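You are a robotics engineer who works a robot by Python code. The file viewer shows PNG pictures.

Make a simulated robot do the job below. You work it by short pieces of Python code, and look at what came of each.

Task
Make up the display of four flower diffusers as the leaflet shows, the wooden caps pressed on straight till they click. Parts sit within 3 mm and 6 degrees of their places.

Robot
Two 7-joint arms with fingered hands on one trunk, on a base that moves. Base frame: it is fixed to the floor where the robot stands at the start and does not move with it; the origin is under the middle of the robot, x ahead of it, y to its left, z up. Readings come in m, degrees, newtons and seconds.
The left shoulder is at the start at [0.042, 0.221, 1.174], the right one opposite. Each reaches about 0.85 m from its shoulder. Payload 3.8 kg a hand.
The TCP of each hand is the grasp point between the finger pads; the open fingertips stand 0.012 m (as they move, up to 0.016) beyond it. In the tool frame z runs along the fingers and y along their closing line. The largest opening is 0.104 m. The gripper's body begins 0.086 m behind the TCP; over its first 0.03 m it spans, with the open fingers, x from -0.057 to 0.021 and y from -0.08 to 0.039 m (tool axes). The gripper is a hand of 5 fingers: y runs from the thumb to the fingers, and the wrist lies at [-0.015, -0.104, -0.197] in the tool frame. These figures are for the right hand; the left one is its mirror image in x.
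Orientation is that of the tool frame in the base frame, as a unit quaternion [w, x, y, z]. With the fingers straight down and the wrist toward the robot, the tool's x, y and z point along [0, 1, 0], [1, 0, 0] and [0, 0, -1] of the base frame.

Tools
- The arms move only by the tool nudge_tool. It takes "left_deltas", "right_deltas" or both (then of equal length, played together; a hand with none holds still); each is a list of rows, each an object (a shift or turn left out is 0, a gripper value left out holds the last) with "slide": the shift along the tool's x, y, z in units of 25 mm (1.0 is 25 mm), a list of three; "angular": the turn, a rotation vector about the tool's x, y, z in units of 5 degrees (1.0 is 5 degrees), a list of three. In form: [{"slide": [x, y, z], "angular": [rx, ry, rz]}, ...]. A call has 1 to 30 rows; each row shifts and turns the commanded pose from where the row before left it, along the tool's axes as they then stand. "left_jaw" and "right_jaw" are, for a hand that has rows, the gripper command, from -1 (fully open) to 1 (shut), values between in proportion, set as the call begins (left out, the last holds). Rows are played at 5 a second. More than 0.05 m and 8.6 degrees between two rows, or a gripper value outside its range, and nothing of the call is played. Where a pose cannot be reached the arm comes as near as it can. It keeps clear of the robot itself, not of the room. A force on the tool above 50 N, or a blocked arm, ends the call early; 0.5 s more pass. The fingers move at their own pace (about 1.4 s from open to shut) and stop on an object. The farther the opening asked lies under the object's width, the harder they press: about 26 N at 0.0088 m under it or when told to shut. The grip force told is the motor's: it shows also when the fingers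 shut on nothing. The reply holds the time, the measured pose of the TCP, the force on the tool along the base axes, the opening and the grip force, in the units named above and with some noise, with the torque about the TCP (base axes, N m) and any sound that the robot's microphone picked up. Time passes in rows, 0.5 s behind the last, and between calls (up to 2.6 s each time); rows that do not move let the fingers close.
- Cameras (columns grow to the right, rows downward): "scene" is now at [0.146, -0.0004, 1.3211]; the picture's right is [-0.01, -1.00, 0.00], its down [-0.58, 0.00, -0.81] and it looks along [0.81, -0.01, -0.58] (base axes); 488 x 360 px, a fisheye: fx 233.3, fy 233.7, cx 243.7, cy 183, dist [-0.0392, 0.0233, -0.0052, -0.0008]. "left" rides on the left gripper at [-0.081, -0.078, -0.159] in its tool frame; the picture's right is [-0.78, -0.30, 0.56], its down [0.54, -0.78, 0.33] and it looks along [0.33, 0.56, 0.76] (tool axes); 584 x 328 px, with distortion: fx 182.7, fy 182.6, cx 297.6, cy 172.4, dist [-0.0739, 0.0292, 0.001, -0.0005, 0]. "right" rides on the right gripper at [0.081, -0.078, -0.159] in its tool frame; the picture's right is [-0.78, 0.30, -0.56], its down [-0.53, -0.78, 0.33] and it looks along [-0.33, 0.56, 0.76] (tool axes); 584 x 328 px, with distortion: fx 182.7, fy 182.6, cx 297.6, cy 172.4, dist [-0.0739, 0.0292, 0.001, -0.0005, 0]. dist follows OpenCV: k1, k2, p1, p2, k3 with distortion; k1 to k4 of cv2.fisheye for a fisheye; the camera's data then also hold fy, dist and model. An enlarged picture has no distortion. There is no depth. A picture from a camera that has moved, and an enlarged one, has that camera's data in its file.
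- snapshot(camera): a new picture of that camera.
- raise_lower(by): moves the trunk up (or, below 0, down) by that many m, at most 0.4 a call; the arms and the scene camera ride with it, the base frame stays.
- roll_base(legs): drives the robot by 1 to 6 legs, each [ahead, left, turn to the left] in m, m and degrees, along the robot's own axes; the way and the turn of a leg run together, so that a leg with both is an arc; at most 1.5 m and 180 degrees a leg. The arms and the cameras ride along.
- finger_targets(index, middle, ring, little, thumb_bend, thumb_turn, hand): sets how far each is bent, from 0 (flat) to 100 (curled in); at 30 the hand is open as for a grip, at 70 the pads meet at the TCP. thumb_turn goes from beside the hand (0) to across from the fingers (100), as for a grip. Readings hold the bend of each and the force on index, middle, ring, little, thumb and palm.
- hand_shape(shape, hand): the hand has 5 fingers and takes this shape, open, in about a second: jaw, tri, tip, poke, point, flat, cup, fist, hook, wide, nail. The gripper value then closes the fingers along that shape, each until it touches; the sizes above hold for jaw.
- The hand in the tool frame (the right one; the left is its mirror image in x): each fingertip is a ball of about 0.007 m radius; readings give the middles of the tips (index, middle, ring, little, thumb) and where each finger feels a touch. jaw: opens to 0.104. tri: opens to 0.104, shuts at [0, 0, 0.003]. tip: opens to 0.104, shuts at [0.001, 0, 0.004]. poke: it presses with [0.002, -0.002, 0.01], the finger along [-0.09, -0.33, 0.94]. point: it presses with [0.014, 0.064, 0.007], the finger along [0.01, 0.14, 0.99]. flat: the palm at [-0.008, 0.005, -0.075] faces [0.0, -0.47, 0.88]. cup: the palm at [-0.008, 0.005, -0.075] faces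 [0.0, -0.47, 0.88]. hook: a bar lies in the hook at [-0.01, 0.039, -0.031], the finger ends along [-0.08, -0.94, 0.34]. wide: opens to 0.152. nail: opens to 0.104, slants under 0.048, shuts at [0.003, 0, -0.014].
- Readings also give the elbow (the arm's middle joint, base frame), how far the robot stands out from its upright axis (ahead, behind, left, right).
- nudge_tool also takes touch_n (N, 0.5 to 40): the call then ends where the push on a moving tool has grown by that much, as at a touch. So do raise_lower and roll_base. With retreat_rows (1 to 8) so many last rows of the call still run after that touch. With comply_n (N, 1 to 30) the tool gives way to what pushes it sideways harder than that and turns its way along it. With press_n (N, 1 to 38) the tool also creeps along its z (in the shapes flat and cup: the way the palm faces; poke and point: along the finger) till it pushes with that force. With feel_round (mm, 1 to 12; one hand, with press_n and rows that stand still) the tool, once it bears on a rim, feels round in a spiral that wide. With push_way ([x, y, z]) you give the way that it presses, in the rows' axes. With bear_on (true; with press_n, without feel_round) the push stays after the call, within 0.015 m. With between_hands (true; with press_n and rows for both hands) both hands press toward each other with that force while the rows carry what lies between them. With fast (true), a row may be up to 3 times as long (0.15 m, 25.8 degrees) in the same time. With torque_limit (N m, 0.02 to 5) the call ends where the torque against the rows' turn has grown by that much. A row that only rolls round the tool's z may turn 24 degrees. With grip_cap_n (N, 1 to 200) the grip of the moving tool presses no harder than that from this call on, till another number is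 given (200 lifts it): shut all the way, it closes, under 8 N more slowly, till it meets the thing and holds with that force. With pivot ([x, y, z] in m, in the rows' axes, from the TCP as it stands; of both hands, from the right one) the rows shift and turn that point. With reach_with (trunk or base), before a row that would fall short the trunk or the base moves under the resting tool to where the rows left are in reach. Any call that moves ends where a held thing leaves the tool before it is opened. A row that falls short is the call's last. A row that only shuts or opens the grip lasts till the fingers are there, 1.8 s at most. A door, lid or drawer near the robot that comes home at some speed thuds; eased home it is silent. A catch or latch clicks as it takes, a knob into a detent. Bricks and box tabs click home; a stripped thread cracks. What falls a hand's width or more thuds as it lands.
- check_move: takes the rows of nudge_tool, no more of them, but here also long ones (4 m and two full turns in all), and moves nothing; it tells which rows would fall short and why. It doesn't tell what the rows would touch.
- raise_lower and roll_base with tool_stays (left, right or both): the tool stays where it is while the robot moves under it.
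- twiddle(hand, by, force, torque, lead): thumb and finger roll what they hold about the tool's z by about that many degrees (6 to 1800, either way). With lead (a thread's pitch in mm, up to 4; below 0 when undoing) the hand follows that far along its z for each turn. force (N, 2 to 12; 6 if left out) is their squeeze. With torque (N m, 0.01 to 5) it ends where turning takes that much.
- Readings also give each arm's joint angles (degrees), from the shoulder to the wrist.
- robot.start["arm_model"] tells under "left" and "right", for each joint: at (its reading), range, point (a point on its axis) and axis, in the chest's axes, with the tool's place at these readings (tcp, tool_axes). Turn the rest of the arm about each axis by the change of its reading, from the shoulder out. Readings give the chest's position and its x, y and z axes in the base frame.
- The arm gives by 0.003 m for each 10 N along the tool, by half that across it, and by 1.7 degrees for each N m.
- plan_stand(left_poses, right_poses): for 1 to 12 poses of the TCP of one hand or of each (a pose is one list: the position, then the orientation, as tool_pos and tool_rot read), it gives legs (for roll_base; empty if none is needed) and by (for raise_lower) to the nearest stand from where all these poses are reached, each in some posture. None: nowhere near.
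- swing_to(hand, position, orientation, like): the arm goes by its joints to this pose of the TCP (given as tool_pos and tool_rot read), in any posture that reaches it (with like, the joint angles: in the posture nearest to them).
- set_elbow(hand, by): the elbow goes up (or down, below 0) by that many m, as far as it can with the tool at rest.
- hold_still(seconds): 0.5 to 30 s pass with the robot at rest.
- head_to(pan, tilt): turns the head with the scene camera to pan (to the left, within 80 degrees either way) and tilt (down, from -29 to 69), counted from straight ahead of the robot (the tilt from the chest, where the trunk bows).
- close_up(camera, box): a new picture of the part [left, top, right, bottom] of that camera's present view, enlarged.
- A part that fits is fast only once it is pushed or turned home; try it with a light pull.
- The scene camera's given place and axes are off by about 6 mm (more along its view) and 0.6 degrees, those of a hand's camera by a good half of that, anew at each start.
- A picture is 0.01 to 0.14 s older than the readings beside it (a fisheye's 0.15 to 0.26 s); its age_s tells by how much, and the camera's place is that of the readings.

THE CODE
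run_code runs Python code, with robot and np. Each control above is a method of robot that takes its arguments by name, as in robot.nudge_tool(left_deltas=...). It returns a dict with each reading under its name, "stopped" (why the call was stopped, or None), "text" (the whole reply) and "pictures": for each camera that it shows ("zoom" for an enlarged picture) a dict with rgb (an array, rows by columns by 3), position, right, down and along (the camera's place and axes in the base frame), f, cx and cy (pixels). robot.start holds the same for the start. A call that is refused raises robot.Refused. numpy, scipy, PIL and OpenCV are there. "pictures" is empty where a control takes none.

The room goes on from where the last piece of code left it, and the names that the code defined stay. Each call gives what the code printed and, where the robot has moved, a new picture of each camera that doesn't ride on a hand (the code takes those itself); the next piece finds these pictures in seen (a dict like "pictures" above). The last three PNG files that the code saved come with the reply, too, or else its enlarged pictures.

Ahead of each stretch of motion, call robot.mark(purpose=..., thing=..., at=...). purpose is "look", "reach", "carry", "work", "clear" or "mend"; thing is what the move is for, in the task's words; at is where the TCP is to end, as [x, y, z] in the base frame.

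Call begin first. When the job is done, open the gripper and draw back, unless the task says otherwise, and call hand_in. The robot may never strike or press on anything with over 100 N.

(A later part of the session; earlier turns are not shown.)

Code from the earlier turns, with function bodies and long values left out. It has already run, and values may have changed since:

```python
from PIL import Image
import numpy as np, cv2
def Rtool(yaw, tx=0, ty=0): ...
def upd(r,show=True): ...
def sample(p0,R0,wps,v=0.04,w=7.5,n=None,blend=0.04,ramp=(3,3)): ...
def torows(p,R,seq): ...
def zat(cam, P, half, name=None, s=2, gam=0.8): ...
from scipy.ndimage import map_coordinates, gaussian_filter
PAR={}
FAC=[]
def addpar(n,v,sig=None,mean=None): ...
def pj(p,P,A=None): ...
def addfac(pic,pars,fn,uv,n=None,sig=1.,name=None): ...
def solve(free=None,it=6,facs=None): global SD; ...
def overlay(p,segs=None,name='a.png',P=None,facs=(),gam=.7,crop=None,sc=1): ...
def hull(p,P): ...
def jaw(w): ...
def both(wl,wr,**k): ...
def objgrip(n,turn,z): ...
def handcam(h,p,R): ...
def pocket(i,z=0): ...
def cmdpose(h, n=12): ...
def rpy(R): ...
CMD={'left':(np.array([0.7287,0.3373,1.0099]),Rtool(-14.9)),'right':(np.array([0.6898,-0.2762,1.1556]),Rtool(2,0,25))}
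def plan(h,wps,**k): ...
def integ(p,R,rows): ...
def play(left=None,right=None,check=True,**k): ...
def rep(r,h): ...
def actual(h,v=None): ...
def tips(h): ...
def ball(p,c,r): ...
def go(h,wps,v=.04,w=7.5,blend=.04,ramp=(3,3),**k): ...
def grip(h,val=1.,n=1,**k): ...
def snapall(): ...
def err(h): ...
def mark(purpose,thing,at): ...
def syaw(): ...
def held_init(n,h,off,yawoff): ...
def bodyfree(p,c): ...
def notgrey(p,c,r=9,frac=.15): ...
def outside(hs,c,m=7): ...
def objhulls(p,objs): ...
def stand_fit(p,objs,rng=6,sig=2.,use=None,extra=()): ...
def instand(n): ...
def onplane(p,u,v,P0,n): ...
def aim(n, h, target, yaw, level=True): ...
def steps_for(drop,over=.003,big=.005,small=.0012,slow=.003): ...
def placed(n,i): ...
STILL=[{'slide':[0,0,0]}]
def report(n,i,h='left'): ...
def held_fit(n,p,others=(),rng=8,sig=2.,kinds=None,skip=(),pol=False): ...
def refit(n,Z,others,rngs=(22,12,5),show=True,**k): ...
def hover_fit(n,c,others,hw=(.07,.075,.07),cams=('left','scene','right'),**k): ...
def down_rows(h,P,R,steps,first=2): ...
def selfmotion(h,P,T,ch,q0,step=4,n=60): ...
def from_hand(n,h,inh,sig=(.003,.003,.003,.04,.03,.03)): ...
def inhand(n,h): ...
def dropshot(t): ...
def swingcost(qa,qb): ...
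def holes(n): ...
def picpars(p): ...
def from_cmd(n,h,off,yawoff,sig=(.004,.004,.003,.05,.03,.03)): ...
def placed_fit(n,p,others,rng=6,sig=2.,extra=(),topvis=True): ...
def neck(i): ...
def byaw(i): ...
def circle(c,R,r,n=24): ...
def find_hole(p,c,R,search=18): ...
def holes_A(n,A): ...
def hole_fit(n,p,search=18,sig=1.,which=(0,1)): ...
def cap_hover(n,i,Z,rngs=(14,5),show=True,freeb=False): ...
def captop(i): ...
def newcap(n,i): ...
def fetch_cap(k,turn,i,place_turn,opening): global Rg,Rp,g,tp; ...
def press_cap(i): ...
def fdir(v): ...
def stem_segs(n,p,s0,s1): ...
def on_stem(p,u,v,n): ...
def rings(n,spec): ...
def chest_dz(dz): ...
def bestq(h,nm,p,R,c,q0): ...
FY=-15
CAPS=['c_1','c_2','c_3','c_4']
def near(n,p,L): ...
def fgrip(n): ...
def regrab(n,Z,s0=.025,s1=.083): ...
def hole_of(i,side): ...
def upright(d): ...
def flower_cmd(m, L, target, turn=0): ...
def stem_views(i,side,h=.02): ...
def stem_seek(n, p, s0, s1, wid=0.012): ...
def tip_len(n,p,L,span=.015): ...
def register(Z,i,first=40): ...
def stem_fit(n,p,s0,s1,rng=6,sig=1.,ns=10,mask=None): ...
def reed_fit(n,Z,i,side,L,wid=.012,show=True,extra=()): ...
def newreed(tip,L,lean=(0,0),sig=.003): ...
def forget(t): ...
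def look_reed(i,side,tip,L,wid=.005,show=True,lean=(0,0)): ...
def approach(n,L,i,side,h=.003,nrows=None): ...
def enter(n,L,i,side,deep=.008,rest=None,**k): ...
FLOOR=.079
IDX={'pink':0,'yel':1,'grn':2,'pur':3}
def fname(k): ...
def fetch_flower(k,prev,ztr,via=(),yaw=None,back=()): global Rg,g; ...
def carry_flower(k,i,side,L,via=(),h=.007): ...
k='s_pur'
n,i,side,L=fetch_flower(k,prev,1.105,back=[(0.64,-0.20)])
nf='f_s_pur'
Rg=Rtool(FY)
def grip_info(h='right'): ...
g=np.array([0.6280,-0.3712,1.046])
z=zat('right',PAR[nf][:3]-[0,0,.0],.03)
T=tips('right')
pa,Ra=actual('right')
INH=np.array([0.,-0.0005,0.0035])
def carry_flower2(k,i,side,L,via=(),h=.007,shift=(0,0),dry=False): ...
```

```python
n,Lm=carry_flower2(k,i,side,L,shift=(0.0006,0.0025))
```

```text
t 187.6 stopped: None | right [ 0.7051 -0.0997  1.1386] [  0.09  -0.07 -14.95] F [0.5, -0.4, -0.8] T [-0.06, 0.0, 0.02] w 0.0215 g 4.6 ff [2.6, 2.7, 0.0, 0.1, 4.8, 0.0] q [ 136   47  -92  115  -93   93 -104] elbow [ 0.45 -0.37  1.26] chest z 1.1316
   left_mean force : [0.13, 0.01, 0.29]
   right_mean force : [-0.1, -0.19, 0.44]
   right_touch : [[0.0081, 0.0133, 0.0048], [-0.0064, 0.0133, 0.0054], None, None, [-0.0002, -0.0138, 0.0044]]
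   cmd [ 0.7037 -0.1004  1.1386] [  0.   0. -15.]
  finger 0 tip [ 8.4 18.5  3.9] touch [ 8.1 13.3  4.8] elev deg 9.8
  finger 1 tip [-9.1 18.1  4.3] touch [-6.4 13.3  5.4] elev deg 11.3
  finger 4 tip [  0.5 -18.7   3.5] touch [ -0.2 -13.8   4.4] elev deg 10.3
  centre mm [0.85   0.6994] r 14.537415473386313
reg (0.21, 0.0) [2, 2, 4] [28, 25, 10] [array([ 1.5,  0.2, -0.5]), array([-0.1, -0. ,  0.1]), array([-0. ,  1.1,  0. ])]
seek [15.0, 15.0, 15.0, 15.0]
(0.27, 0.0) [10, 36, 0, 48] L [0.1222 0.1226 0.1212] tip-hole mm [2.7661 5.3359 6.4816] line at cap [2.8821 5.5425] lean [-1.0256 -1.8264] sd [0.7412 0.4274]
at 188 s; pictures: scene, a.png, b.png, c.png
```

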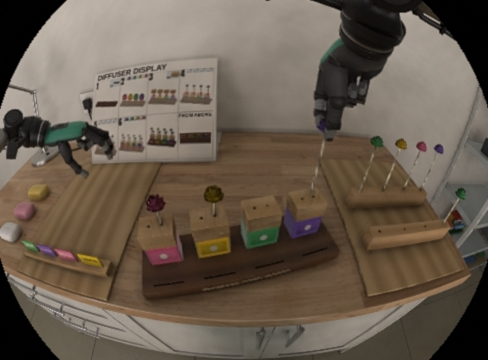

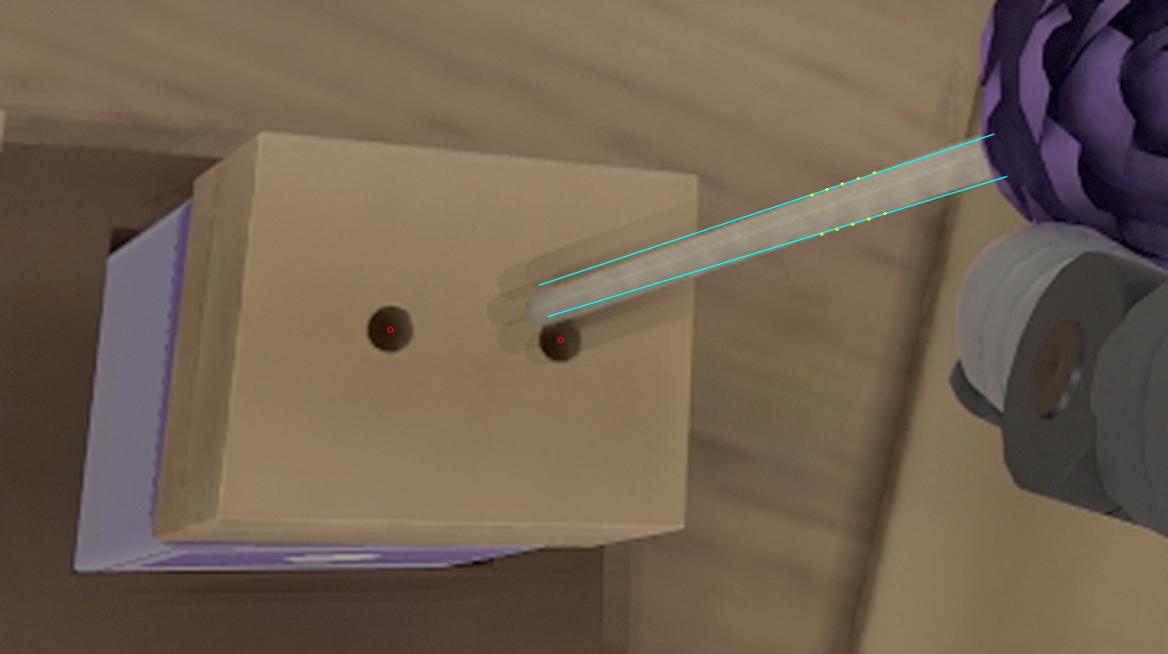

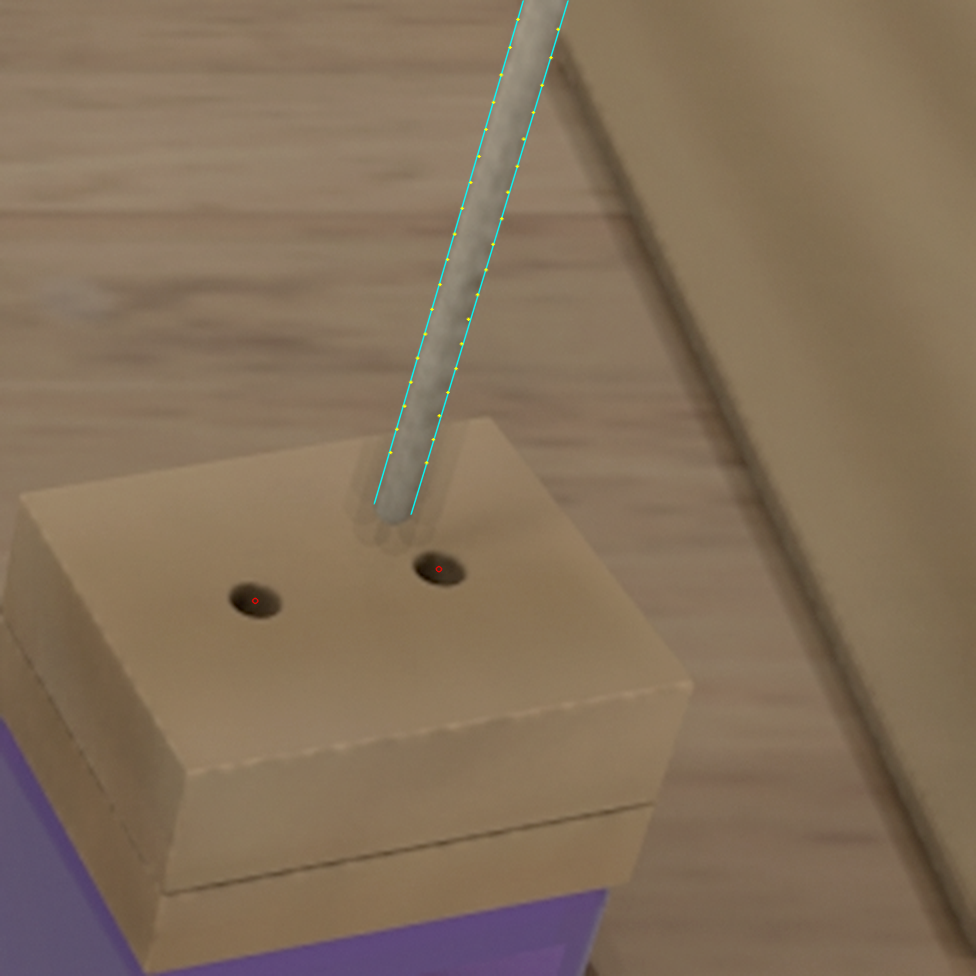

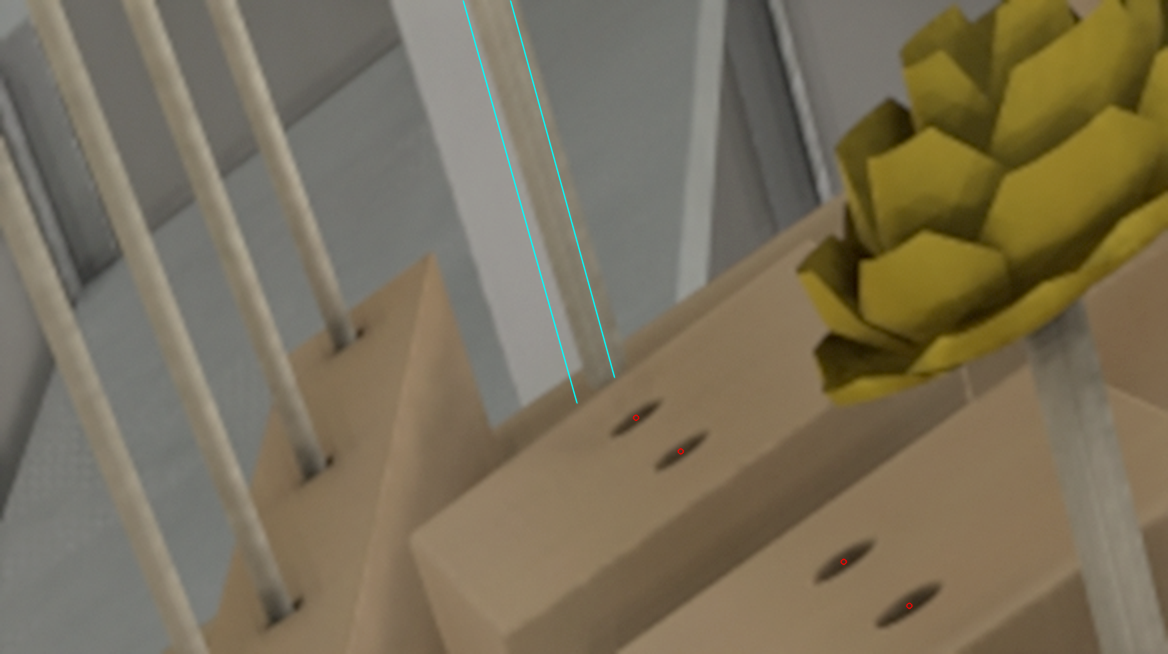

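```python
def stem_fit(n,p,s0,s1,rng=6,sig=1.,ns=10,mask=None):
    if 'feat' not in p:
        im=np.log(cv2.GaussianBlur(p['rgb'].astype(np.float32),(0,0),1.2)+6); p['feat']=[im.mean(2)*.35,im[...,2]-im[...,0],im[...,1]-(im[...,0]+im[...,2])/2]
    FAC[:]=[f for f in FAC if not(f.get('pic') is p and f['name']==n+'stem')]
    sf=stem_segs(n,p,s0,s1); S=sf(PAR); H,W=p['rgb'].shape[:2]; T=[];U=[];N=[]
    for t in (np.arange(ns)+.5)/ns:
        Q=S[:,0]*(1-t)+S[:,1]*t; a,b=pj(p,Q); c=(a+b)/2; e=pj(p,(S[:,0]*(1-t-.01)+S[:,1]*(t+.01)).mean(0))[0]-pj(p,Q.mean(0))[0]; e/=np.linalg.norm(e); nn=np.array([-e[1],e[0]]); hw=abs((a-b)@nn)/2
        m=hw+rng+10
        if not(m<c[0]<W-m and m<c[1]<H-m) or not bodyfree(p,c) or (mask is not None and not mask(c)): continue
        ds=np.arange(-hw*1.15-rng-6,hw*1.15+rng+6,.25); ts=np.linspace(-6,6,9); X=c+ds[:,None,None]*nn+ts[None,:,None]*e
        pr=np.stack([map_coordinates(g,[X[...,1],X[...,0]],order=1).mean(1) for g in p['feat']],1)
        k=max(8,int(hw*.15*4)); G=np.linalg.norm(pr[2*k:]-pr[:-2*k],axis=1); dd=ds[k:-k]
        os_=np.arange(-rng,rng+.01,.25); best=None
        for w in hw*np.array([.9,.95,1,1.05]):
            sc=np.sqrt(np.interp(os_-w,dd,G)*np.interp(os_+w,dd,G)); j=np.argmax(sc)
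            if best is None or sc[j]>best[0]: best=(sc[j],j)
        if best[0]<.025 or best[1] in(0,len(os_)-1): continue
        T.append(t);U.append(c+os_[best[1]]*nn);N.append(nn)
    if len(T)<3: return None
    T=np.array(T)
    def fn(A): S=sf(A).mean(0); return S[0]*(1-T[:,None])+S[1]*T[:,None]
    return addfac(p,[n,'fdim'],fn,np.array(U),np.array(N),sig,n+'stem')
def reed_fit(n,Z,i,side,L,wid=.012,show=True,extra=()):
    shots=register(Z,i); ZZ=list(Z)+list(extra); hole=hole_of(i,side)
    s1=min(L-.005,PAR[n][2]-hole[2]-.004)
    F=[stem_seek(n,p,.04,s1,wid) for p in ZZ]; solve(free=[n],it=6)
    Ls=[tip_len(n,p,L,.01) for p in Z]; s1=min(np.nanmedian(Ls)-.001,PAR[n][2]-hole[2]-.003)
    for rng in(14,7):
        F=[stem_fit(n,p,.04 if j!=2 else s1-.04,s1,rng=rng,sig=1.5,ns=24) for j,p in enumerate(ZZ)]; q=solve(free=[n]+shots,it=5)
    Ls=[tip_len(n,p,L,.01) for p in Z]; Lm=float(np.nanmedian(Ls)); d=fdir(PAR[n]); tip=PAR[n][:3]-d*Lm; at=PAR[n][:3]-d*(PAR[n][2]-hole[2])/d[2]
    print(q,[0 if f is None else len(f['uv']) for f in F],'L',np.round(Ls,4),'tip-hole mm',(tip-hole)*1000,'line at cap',(at-hole)[:2]*1000,'lean',np.degrees(PAR[n][3:]),'sd',np.degrees(SD[n][3:]))
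    if show:
        for p,f,nm in zip(Z,F,('a.png','b.png','c.png')): overlay(p,list(stem_segs(n,p,0.02,Lm)(PAR)),nm,P=np.concatenate([holes(c) for c in CAPS]),facs=[f])
    return Lm
v=PAR[n]; n,Lm=look_reed(i,side,v[:3]-fdir(v)*Lm,Lm,lean=v[3:])
```

```text
reg (0.24, 0.0) [2, 2, 3] [29, 25, 10] [array([ 1.4,  0.1, -0.4]), array([-0.1, -0. ,  0.1]), array([-0.,  1.,  0.])]
(0.2, 0.043) [10, 17, 10, 24] L [0.115  0.1284 0.12  ] tip-hole mm [7.971  2.2868 9.1206] line at cap [8.8178 2.1909] lean [-5.3202  0.6024] sd [0.1518 0.1407]
at 188 s; pictures: a.png, b.png, c.png
```

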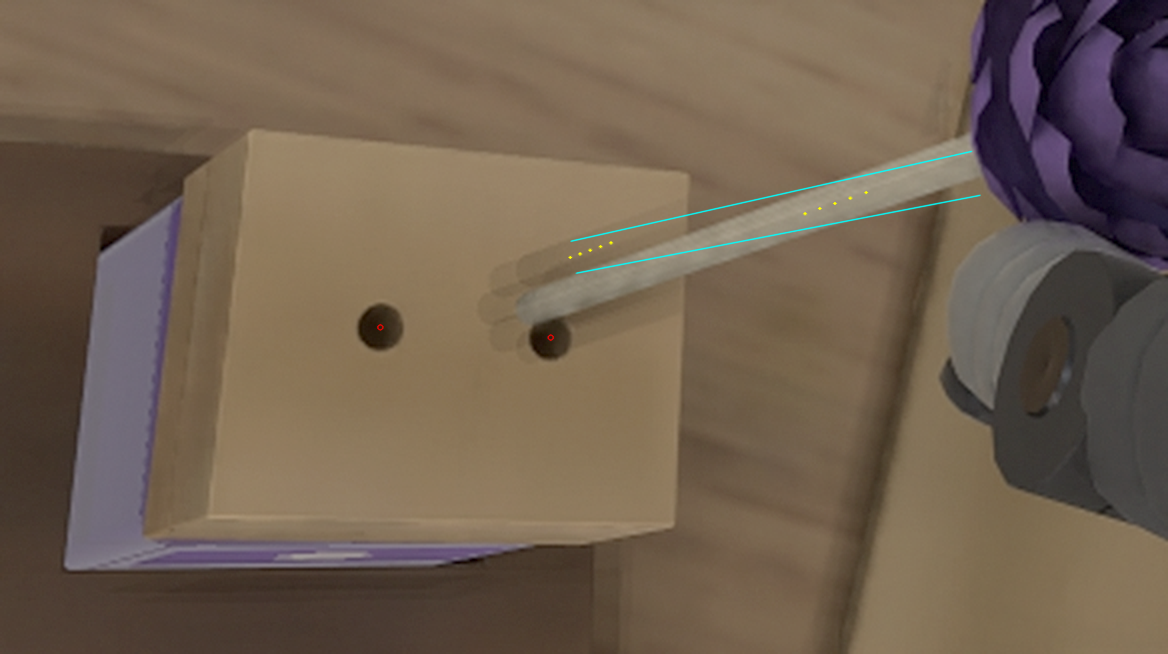

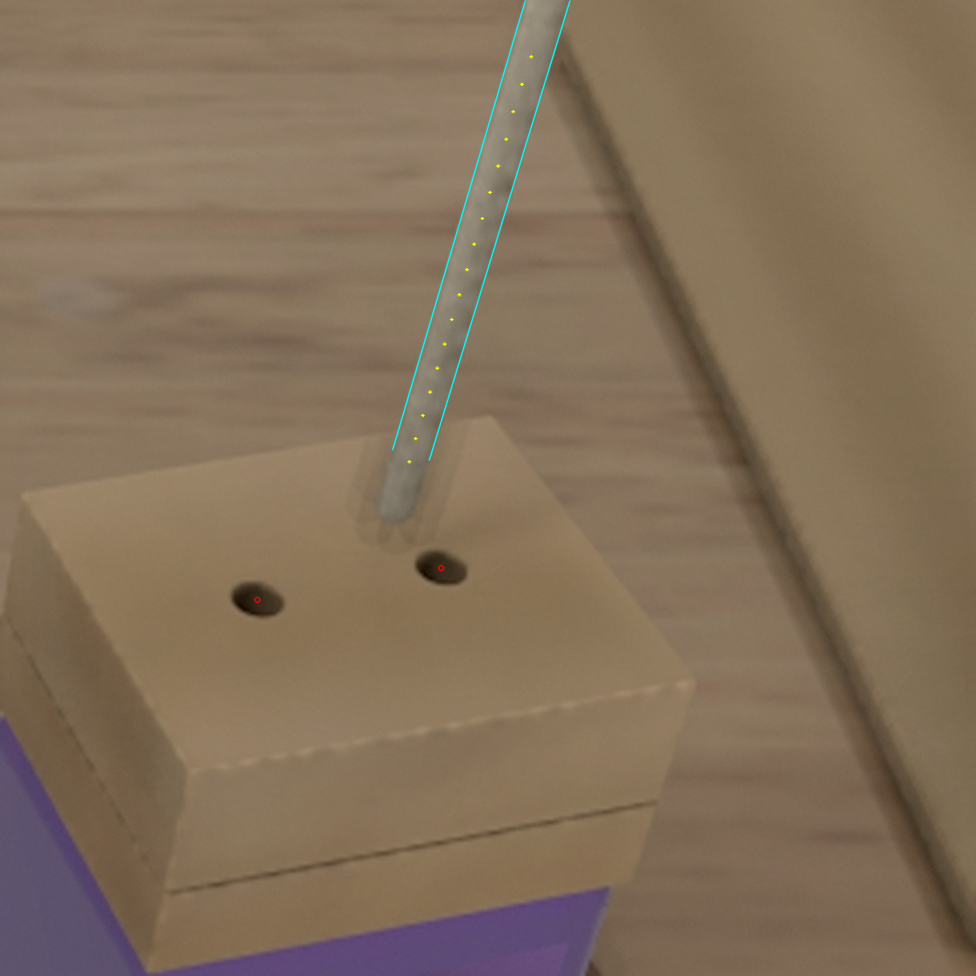

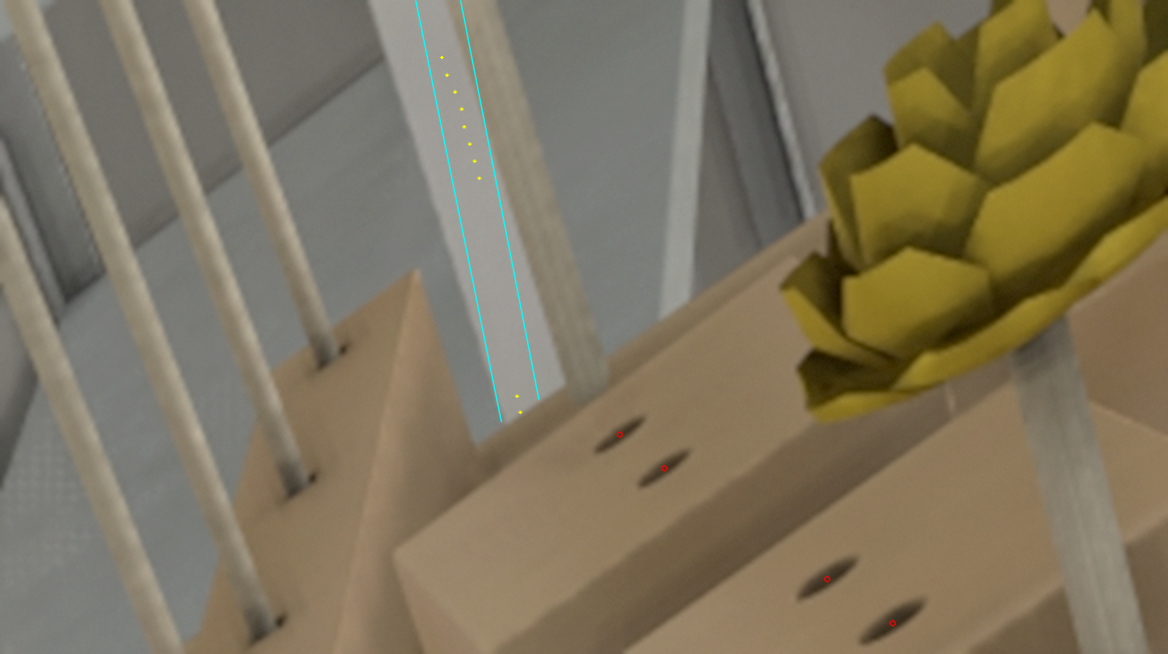

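```python
def reed_fit(n,Z,i,side,L,wid=.012,show=True,extra=()):
    shots=register(Z,i); ZZ=list(Z)+list(extra); hole=hole_of(i,side); main=[p for p in ZZ if p['cam']!='left']
    s1=min(L-.005,PAR[n][2]-hole[2]-.004)
    F=[stem_seek(n,p,.04,s1,wid) for p in main]; solve(free=[n],it=6)
    s1=min(L-.003,PAR[n][2]-hole[2]-.003)
    F=[stem_fit(n,p,.04,s1,rng=12,sig=1.5,ns=24) for p in main]; solve(free=[n],it=5)
    for rng in(14,7):
        F=[stem_fit(n,p,.04 if j!=2 else s1-.04,s1,rng=rng,sig=1.5 if j!=2 else 3,ns=24) for j,p in enumerate(ZZ)]; q=solve(free=[n]+shots,it=5)
    Ls=[tip_len(n,p,L,.01) for p in Z]; Lm=float(np.nanmedian(Ls)); d=fdir(PAR[n]); tip=PAR[n][:3]-d*Lm; at=PAR[n][:3]-d*(PAR[n][2]-hole[2])/d[2]
    print(q,[0 if f is None else len(f['uv']) for f in F],'L',np.round(Ls,4),'tip-hole mm',(tip-hole)*1000,'line at cap',(at-hole)[:2]*1000,'lean',np.degrees(PAR[n][3:]),'sd',np.degrees(SD[n][3:]))
    if show:
        for p,f,nm in zip(Z,F,('a.png','b.png','c.png')): overlay(p,list(stem_segs(n,p,0.02,Lm)(PAR)),nm,P=np.concatenate([holes(c) for c in CAPS]),facs=[f])
    return Lm
Lm=.1222
n,Lm=look_reed(i,side,hole_of(i,side)+[.002,.0055,.0065],Lm,lean=(-.018,-.032))
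```

```text
reg (0.23, 0.0) [2, 2, 3] [29, 25, 10] [array([ 1.4,  0.1, -0.4]), array([-0.1, -0. ,  0.1]), array([-0.,  1.,  0.])]
(0.16, 0.0) [24, 17, 20, 24] L [0.1208 0.1214 0.1214] tip-hole mm [1.3145 6.018  7.3288] line at cap [1.2954 6.3311] lean [ 0.1491 -2.4484] sd [0.16  0.156]
at 188 s; pictures: a.png, b.png, c.png
```

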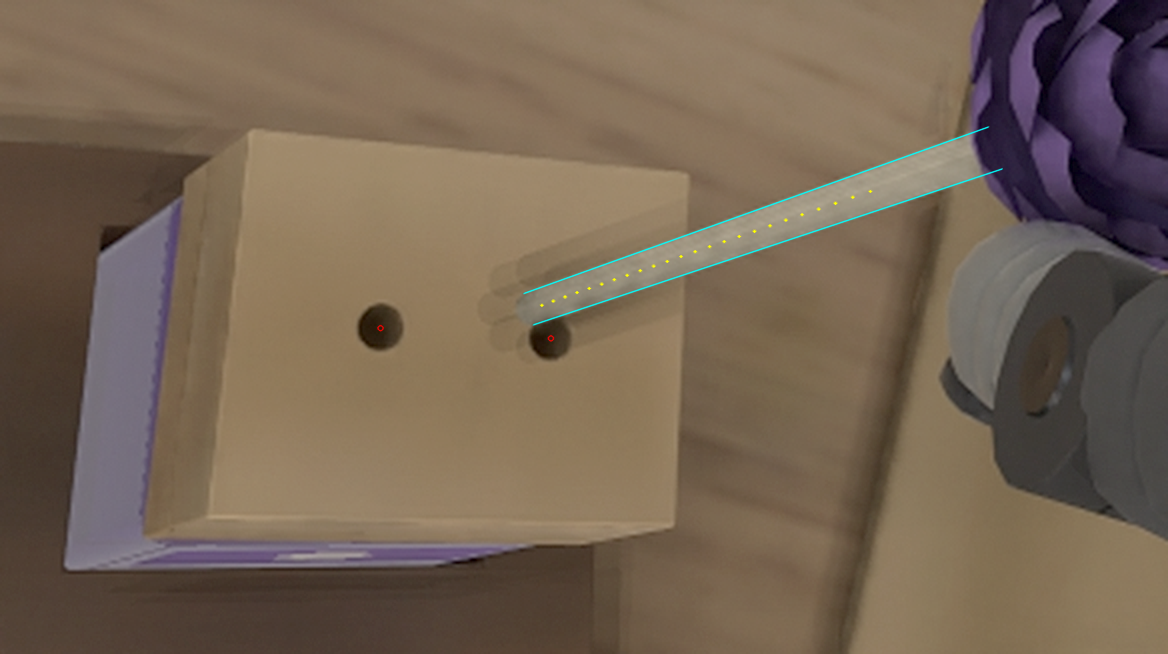

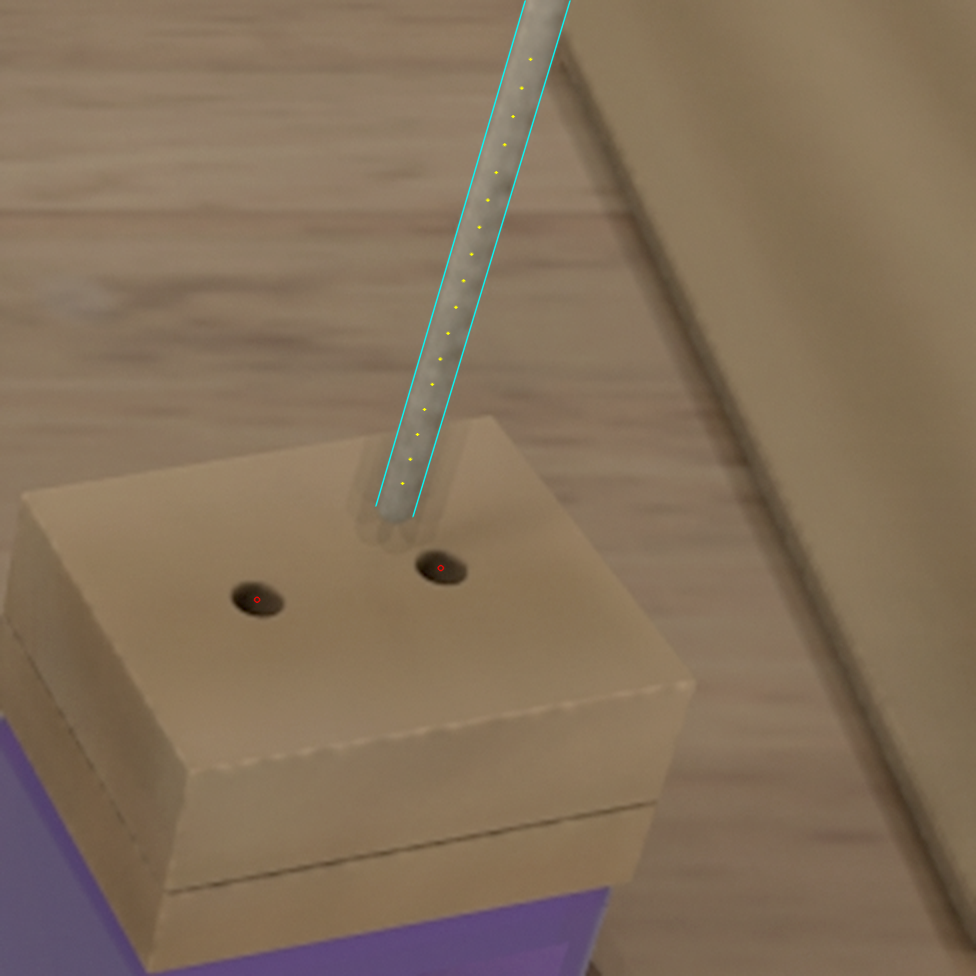

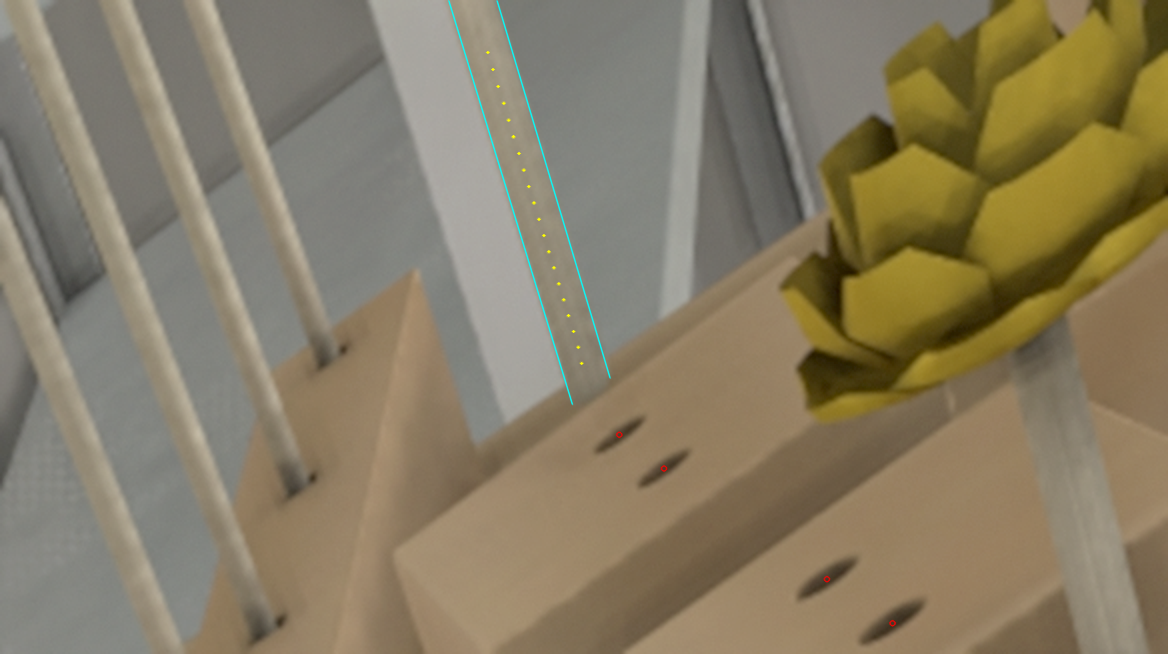

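```python
tgt=approach(n,Lm,i,side)
n,Lm=look_reed(i,side,tgt,Lm)
```

```text
t 188.5 stopped: None | right [ 0.7028 -0.1     1.1347] [ -2.09  -0.85 -15.1 ] F [-0.1, -0.8, 0.0] T [0.01, 0.01, -0.01] w 0.0215 g 5.6 ff [2.6, 2.5, 0.0, 0.0, 4.9, 0.1] q [ 136   46  -92  116  -94   94 -104] elbow [ 0.45 -0.36  1.26] chest z 1.1316
   left_mean force : [0.2, 0.31, 0.26]
   right_mean force : [0.32, -0.22, 0.44]
   right_touch : [[0.0077, 0.0128, 0.0056], [-0.0076, 0.0132, 0.0051], None, None, [-0.0005, -0.0142, 0.0037]]
   cmd [ 0.7021 -0.101   1.1344] [ -2.33  -0.78 -14.98]
reg (0.32, 0.014) [2, 2, 4] [22, 26, 10] [array([ 1.4,  0.3, -0.5]), array([-0.1,  0.1,  0.1]), array([ 1.3,  1.6, -0.5])]
(0.18, 0.006) [24, 19, 20, 24] L [0.1202 0.1216 0.1228] tip-hole mm [0.1414 0.5391 2.801 ] line at cap [0.1396 0.5505] lean [ 0.0377 -0.2335] sd [0.1602 0.1507]
at 189 s; pictures: scene, a.png, b.png, c.png
```

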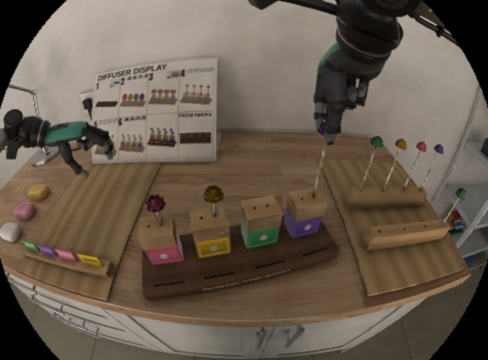

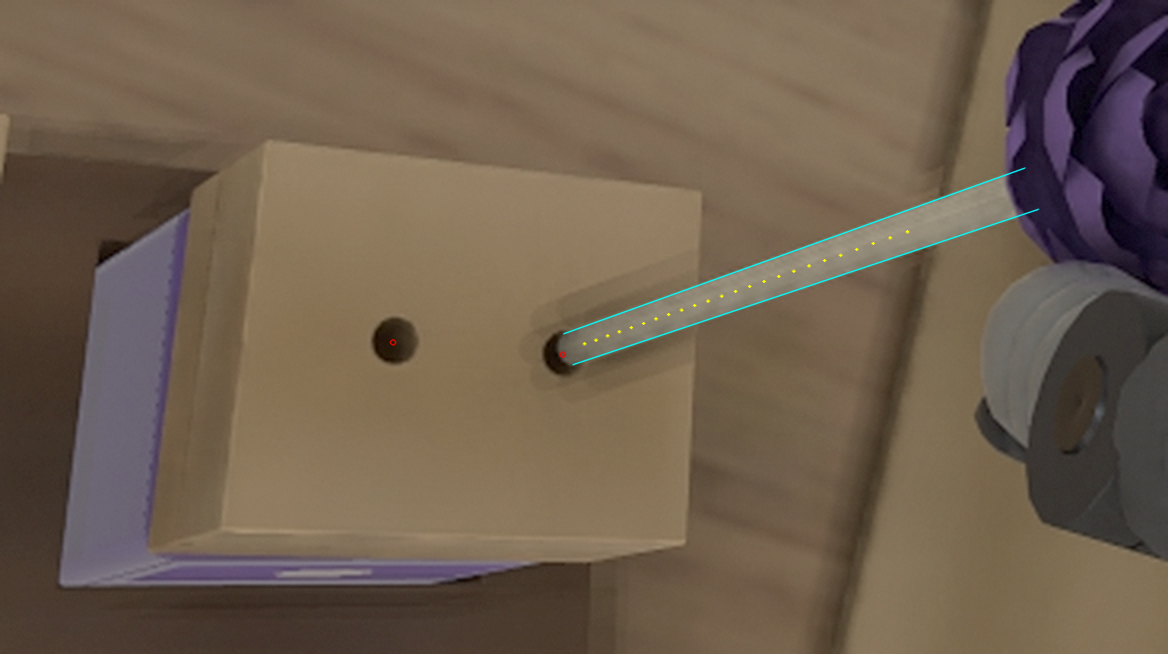

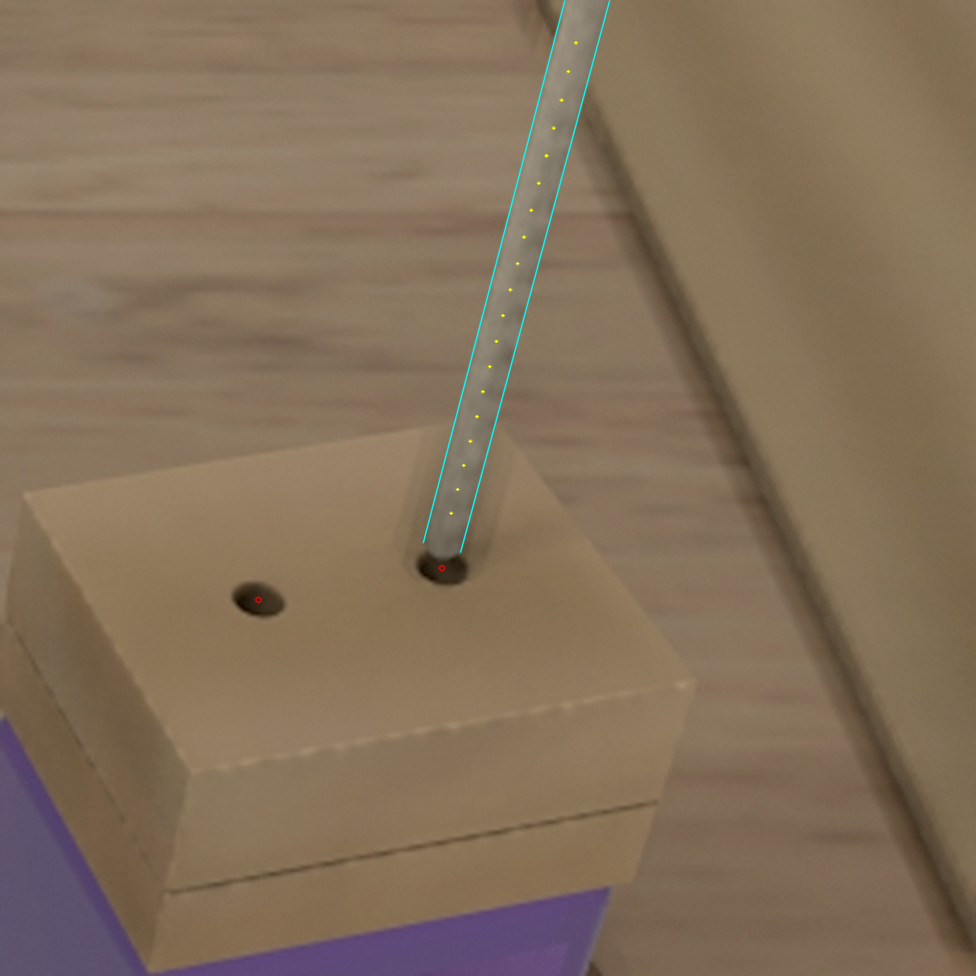

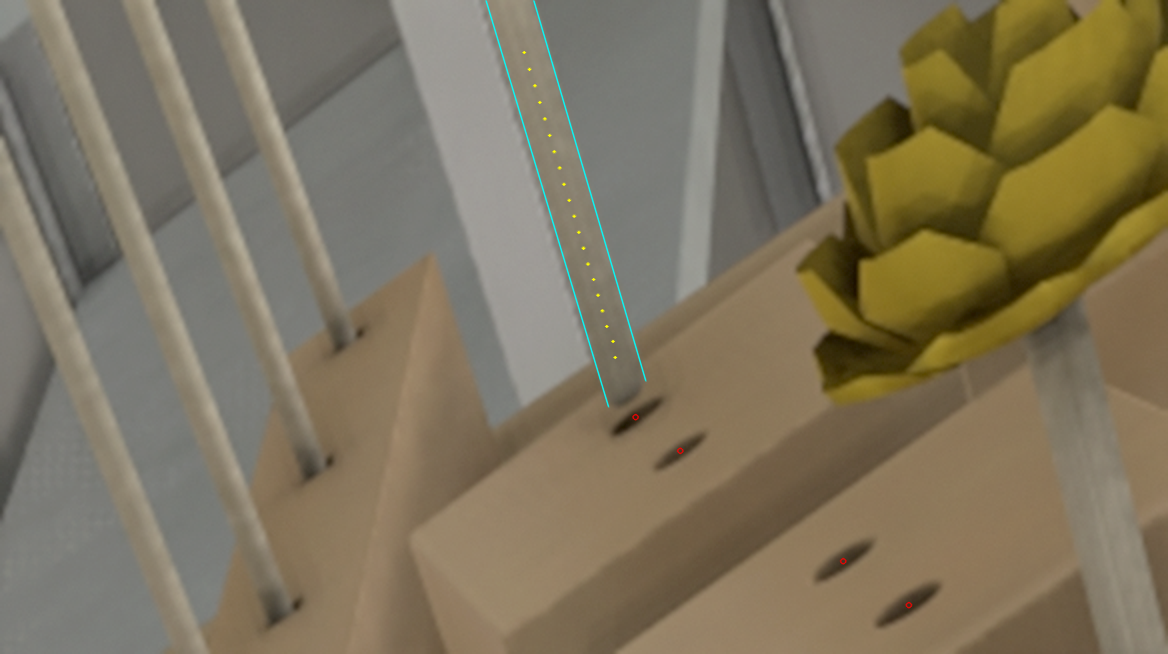

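```python
r,z0=enter(n,Lm,i,side,rest=FLOOR); grip_info()
```

```text
t 194.1 stopped: stopped in row 25 (right hand): the force on the tool changed by as much as was asked; the commanded pose now lies on the row's line, as far along as the tool got | right [ 0.7022 -0.1011  1.0507] [ -2.09  -0.85 -15.1 ] F [-0.3, 0.0, 0.8] T [-0.02, 0.01, 0.02] w 0.0219 g 5.3 ff [2.5, 2.4, 0.0, 0.1, 4.5, 0.0] q [ 129   49  -98  124 -104   88  -97] elbow [ 0.45 -0.38  1.23] chest z 1.1326
   right_touch : [[0.0072, 0.012, 0.004], [-0.0084, 0.0135, 0.0053], None, None, [-0.0014, -0.0136, 0.0036]]
   stopped in row 25 (right hand) : the force on the tool changed by as much as was asked; the commanded pose now lies on the row's line, as far along as the tool got
   cmd [ 0.7022 -0.1014  1.0518] [ -2.3   -0.79 -14.98]
depth below cap top mm 79.78036966846447
  finger 0 tip [ 9.3 17.6  4.6] touch [ 7.2 12.   4. ] elev deg -5.7
  finger 1 tip [-9.1 18.1  4.3] touch [-8.4 13.5  5.3] elev deg 12.1
  finger 4 tip [ -0.1 -19.6   2.8] touch [ -1.4 -13.6   3.6] elev deg 7.4
  centre mm [-1.7526  0.763 ] r 14.36730942203236
at 194 s; pictures: scene
```

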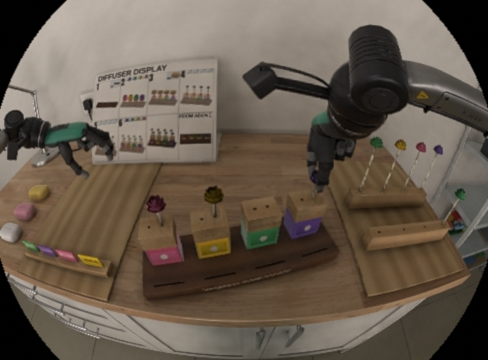

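```python
HUE={'grn':(45,90),'yel':(20,34),'pink':(158,179),'pur':(120,150)}
def head_in_hand(k,nf,name='d.png'):
    snapall(); z=zat('right',PAR[nf][:3]-[0,0,.01],.04); T=tips('right'); pa,Ra=actual('right')
    hsv=cv2.cvtColor(cv2.GaussianBlur(z['rgb'],(0,0),1.5),cv2.COLOR_RGB2HSV); lo,hi=HUE[k[2:]]
    m=((hsv[...,0]>=lo)&(hsv[...,0]<=hi)&(hsv[...,1]>(150 if 'yel' in k else 60))).astype(np.uint8)
    c=pj(z,PAR[nf][:3]+[0,0,.004])[0]; rad=np.linalg.norm(pj(z,PAR[nf][:3]+[.015,0,.004])[0]-c); Y,X=np.indices(m.shape); m[(X-c[0])**2+(Y-c[1])**2>(1.5*rad)**2]=0
    m=cv2.morphologyEx(m,cv2.MORPH_OPEN,np.ones((5,5),np.uint8)); H=cv2.convexHull(np.argwhere(m)[:,::-1].astype(np.int32).copy()); M=cv2.moments(H); uv=np.array([M['m10'],M['m01']])/M['m00']
    # head's middle, level 1 mm above the TCP's nominal grip height
    zt=PAR[nf][2]+.004+(pa[2]-CMD['right'][0][2])
    from scipy.optimize import least_squares
    s=least_squares(lambda x:pj(z,np.r_[x,zt])[0]-uv,PAR[nf][:2],x_scale=1e-3).x; o=Ra.T@(np.r_[s,zt]-pa)
    addpar('f_tmp',list(s)+[zt-.004,0,0]); im=overlay(z,rings('f_tmp',[(.003,.015)])+list(stem_segs('f_tmp',z,0,PAR[nf][2]-.955)(PAR))+sum([ball(z,T[j],.007) for j in(0,1,4)],[]),None)
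    cv2.polylines(im,[H],True,(255,255,0),1); Image.fromarray(im).save(name); print('head in tool mm',o*1000,'world',s); return o
def fetch_flower(k,prev,ztr,yaw=None,back=(),bias=(0,-.001)):
    global g,Rg
    n='f_'+k; i=IDX[k[2:]]; side='R' if k[0]=='s' else 'L'; L=.1216+(0 if k[0]=='s' else .036)
    Rg=Rtool(FY if yaw is None else yaw); g=PAR[n][:3]+np.r_[bias,0]-Rg@np.array([.0005,0,.003])
    p0,R0_=CMD['right']
    rows=STILL+plan('right',[(np.r_[p0[:2],ztr],R0_,.022)]+[(np.r_[v,ztr],Rg,.06) for v in back]+[(np.r_[g[:2],ztr],Rg,.028),(g,Rg)])+STILL*2
    c=robot.check_move(right_deltas=rows); assert 'every row' in c['text'],c['text']
    mark('clear',fname(prev),[p0[0],p0[1],ztr]); mark('reach',fname(k),g)
    play(right=rows,right_jaw=jaw(.048),check=False)
    head_in_hand(k,n)
    return n,i,side,L
prev=k; k='s_grn'
n,i,side,L=fetch_flower(k,prev,1.10,back=[(0.645,-0.22)])
```

```text
t 198.5 stopped: None | right [ 0.6236 -0.4359  1.0453] [  0.02  -0.16 -14.86] F [0.0, 0.4, 0.3] T [0.03, -0.01, 0.04] w 0.0475 g 0.1 ff [0.0, 0.0, 0.1, 0.0, 0.0, 0.0] q [ 131  104  -96  118  -99   81 -158] elbow [ 0.22 -0.44  1.1 ] chest z 1.1311
   left_mean force : [-0.26, -0.05, -0.05]
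   right_mean force : [-0.23, -0.16, 0.04]
   cmd [ 0.6234 -0.4353  1.046 ] [  0.   0. -15.]
head in tool mm [ 2.9591 -0.4433 -1.0015] world [ 0.6219 -0.432 ]
at 198 s; pictures: scene, d.png
```

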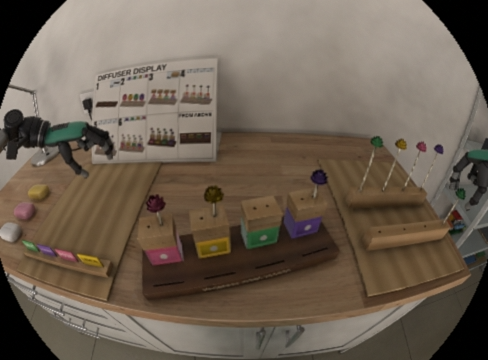

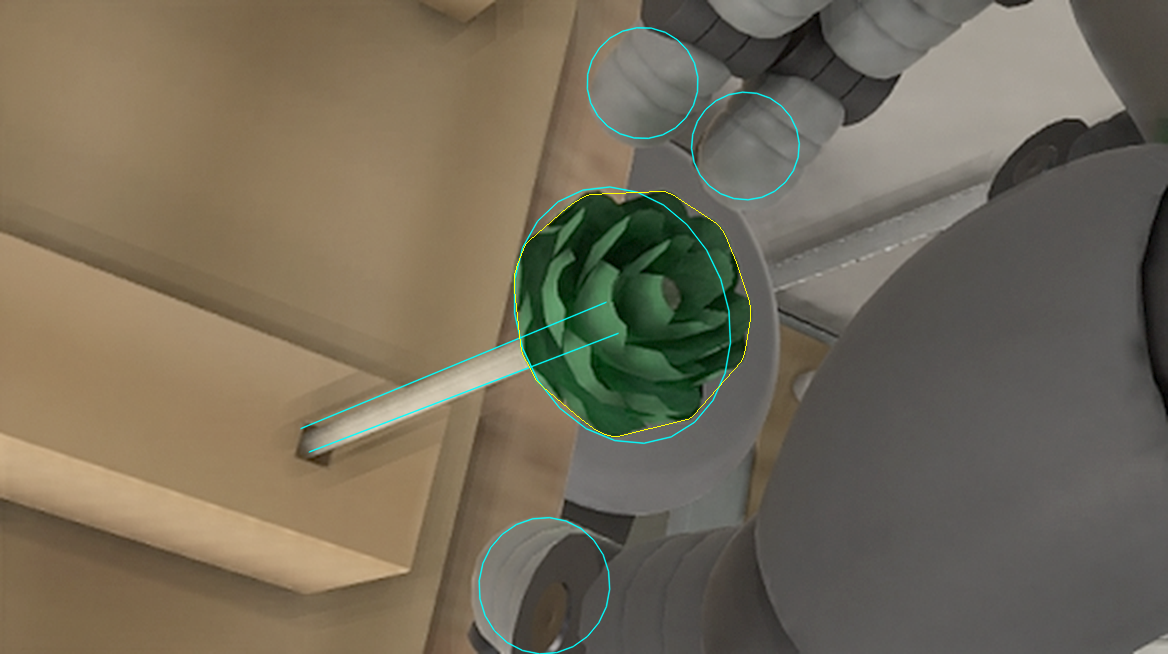

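```python
def grip_head(dx=0,dy=0,dz=0):
    r=play(right=[{'slide':[dx/.025,dy/.025,dz/.025]}]+STILL*2 if (dx or dy or dz) else STILL*2,right_jaw=1.,grip_cap_n=5,check=False); return grip_info()
grip_head(.0022,-.0004)
```

```text
t 199.5 stopped: None | right [ 0.6248 -0.4329  1.0446] [  0.02  -0.16 -14.86] F [0.1, 0.1, -0.1] T [-0.01, 0.02, 0.0] w 0.0218 g 0.1 ff [0.6, 0.5, 0.1, 0.1, 1.0, 0.0] q [ 131  104  -96  118 -100   81 -158] elbow [ 0.22 -0.44  1.1 ] chest z 1.1311
   left_mean force : [0.01, -0.17, -0.08]
   right_mean force : [-0.09, 0.12, -0.11]
   right_touch : [[0.0051, 0.0116, 0.0047], [-0.0077, 0.0127, 0.0034], None, None, [-0.0006, -0.0143, 0.004]]
   cmd [ 0.6235 -0.4331  1.046 ] [  0.   0. -15.]
  finger 0 tip [ 9.  16.4  4.5] touch [ 5.1 11.6  4.7] elev deg 1.9
  finger 1 tip [-8.7 18.7  4.1] touch [-7.7 12.7  3.4] elev deg -6.6
  finger 4 tip [  0.3 -21.1   3.8] touch [ -0.6 -14.3   4. ] elev deg 1.7
  centre mm [-2.3727 -0.3326] r 14.079404154035748
at 199 s; pictures: scene
```

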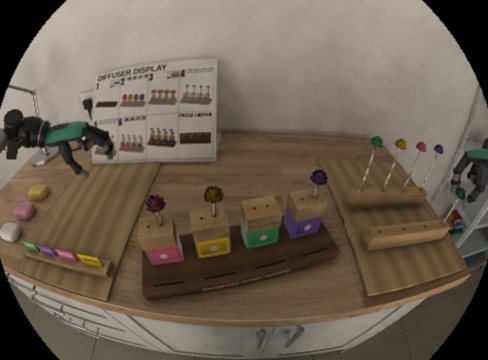

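```python
r=upd(robot.hold_still(seconds=.5)); rep(r,'right'); grip_info(); head_in_hand(k,'f_s_grn')
```

```text
t 200.0 stopped: None | right [ 0.6249 -0.433   1.0446] [  0.02  -0.16 -14.86] F [0.1, -1.3, 0.6] T [-0.01, -0.04, 0.0] w 0.0198 g 4.6 ff [2.2, 2.7, 0.0, 0.0, 4.9, 0.1] q [ 131  104  -96  118 -100   81 -158] elbow [ 0.22 -0.44  1.1 ] chest z 1.1311
   left_mean force : [0.08, -0.39, -0.03]
   right_mean force : [-0.27, -0.35, 0.13]
   right_touch : [[0.0061, 0.0097, 0.0033], [-0.008, 0.0126, 0.0045], None, None, [0.0, -0.0132, 0.0035]]
  finger 0 tip [ 9.1 15.3  5.1] touch [6.1 9.7 3.3] elev deg -15.8
  finger 1 tip [-8.4 18.4  4.4] touch [-8.  12.6  4.5] elev deg 1.0
  finger 4 tip [ -0.4 -19.2   3.1] touch [  0.  -13.2   3.5] elev deg 3.8
  centre mm [-3.2576 -0.0698] r 13.528271102118742
head in tool mm [-2.3388 -1.4402 -0.9983] world [ 0.6208 -0.4349]
at 200 s; pictures: scene, d.png
```

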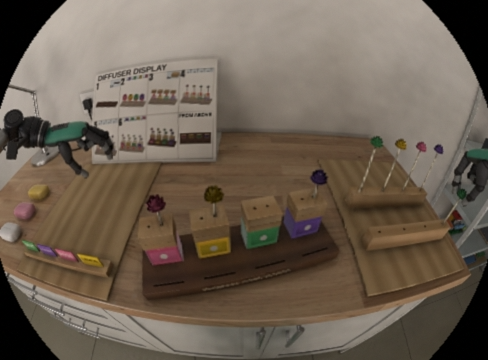

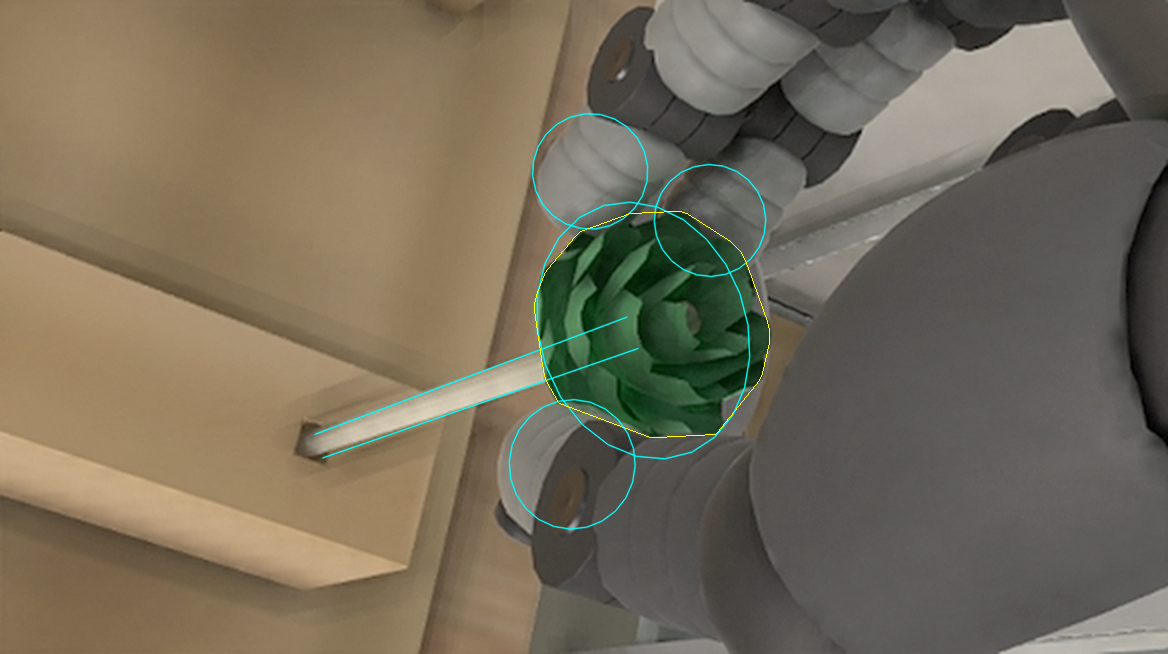

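```python
INH=np.array([-0.002,-0.0005,0.0025])
n,Lm=carry_flower2(k,i,side,L,via=[(0.655,-0.075)],shift=(0.0004,0.0008))
```

```text
t 203.4 stopped: stopped in row 15 (right hand): the held thing left the tool; the commanded pose is now the measured one | right [ 0.644  -0.2042  1.1465] [ -0.16  -0.02 -14.95] F [0.4, -0.4, 0.2] T [0.0, -0.03, 0.02] w 0.0036 g 0.2 ff [0.0, 0.0, 0.0, 0.1, 0.1, 0.0] q [ 138   70  -88  126  -90   97 -117] elbow [ 0.36 -0.43  1.21] chest z 1.1325
   stopped in row 15 (right hand) : the held thing left the tool; the commanded pose is now the measured one
   cmd [ 0.6439 -0.2041  1.1468] [ -0.28  -0.13 -14.95]
Traceback (most recent call last):
  File "code107", line 2, in <module>
    n,Lm=carry_flower2(k,i,side,L,via=[(0.655,-0.075)],shift=(0.0004,0.0008))
         ~~~~~~~~~~~~~^^^^^^^^^^^^^^^^^^^^^^^^^^^^^^^^^^^^^^^^^^^^^^^^^^^^^^^
  File "code98", line 10, in carry_flower2
    r=play(right=rows,check=False); assert not r['stopped']; grip_info()
                                           ^^^^^^^^^^^^^^^^
AssertionError
at 204 s; pictures: scene
```

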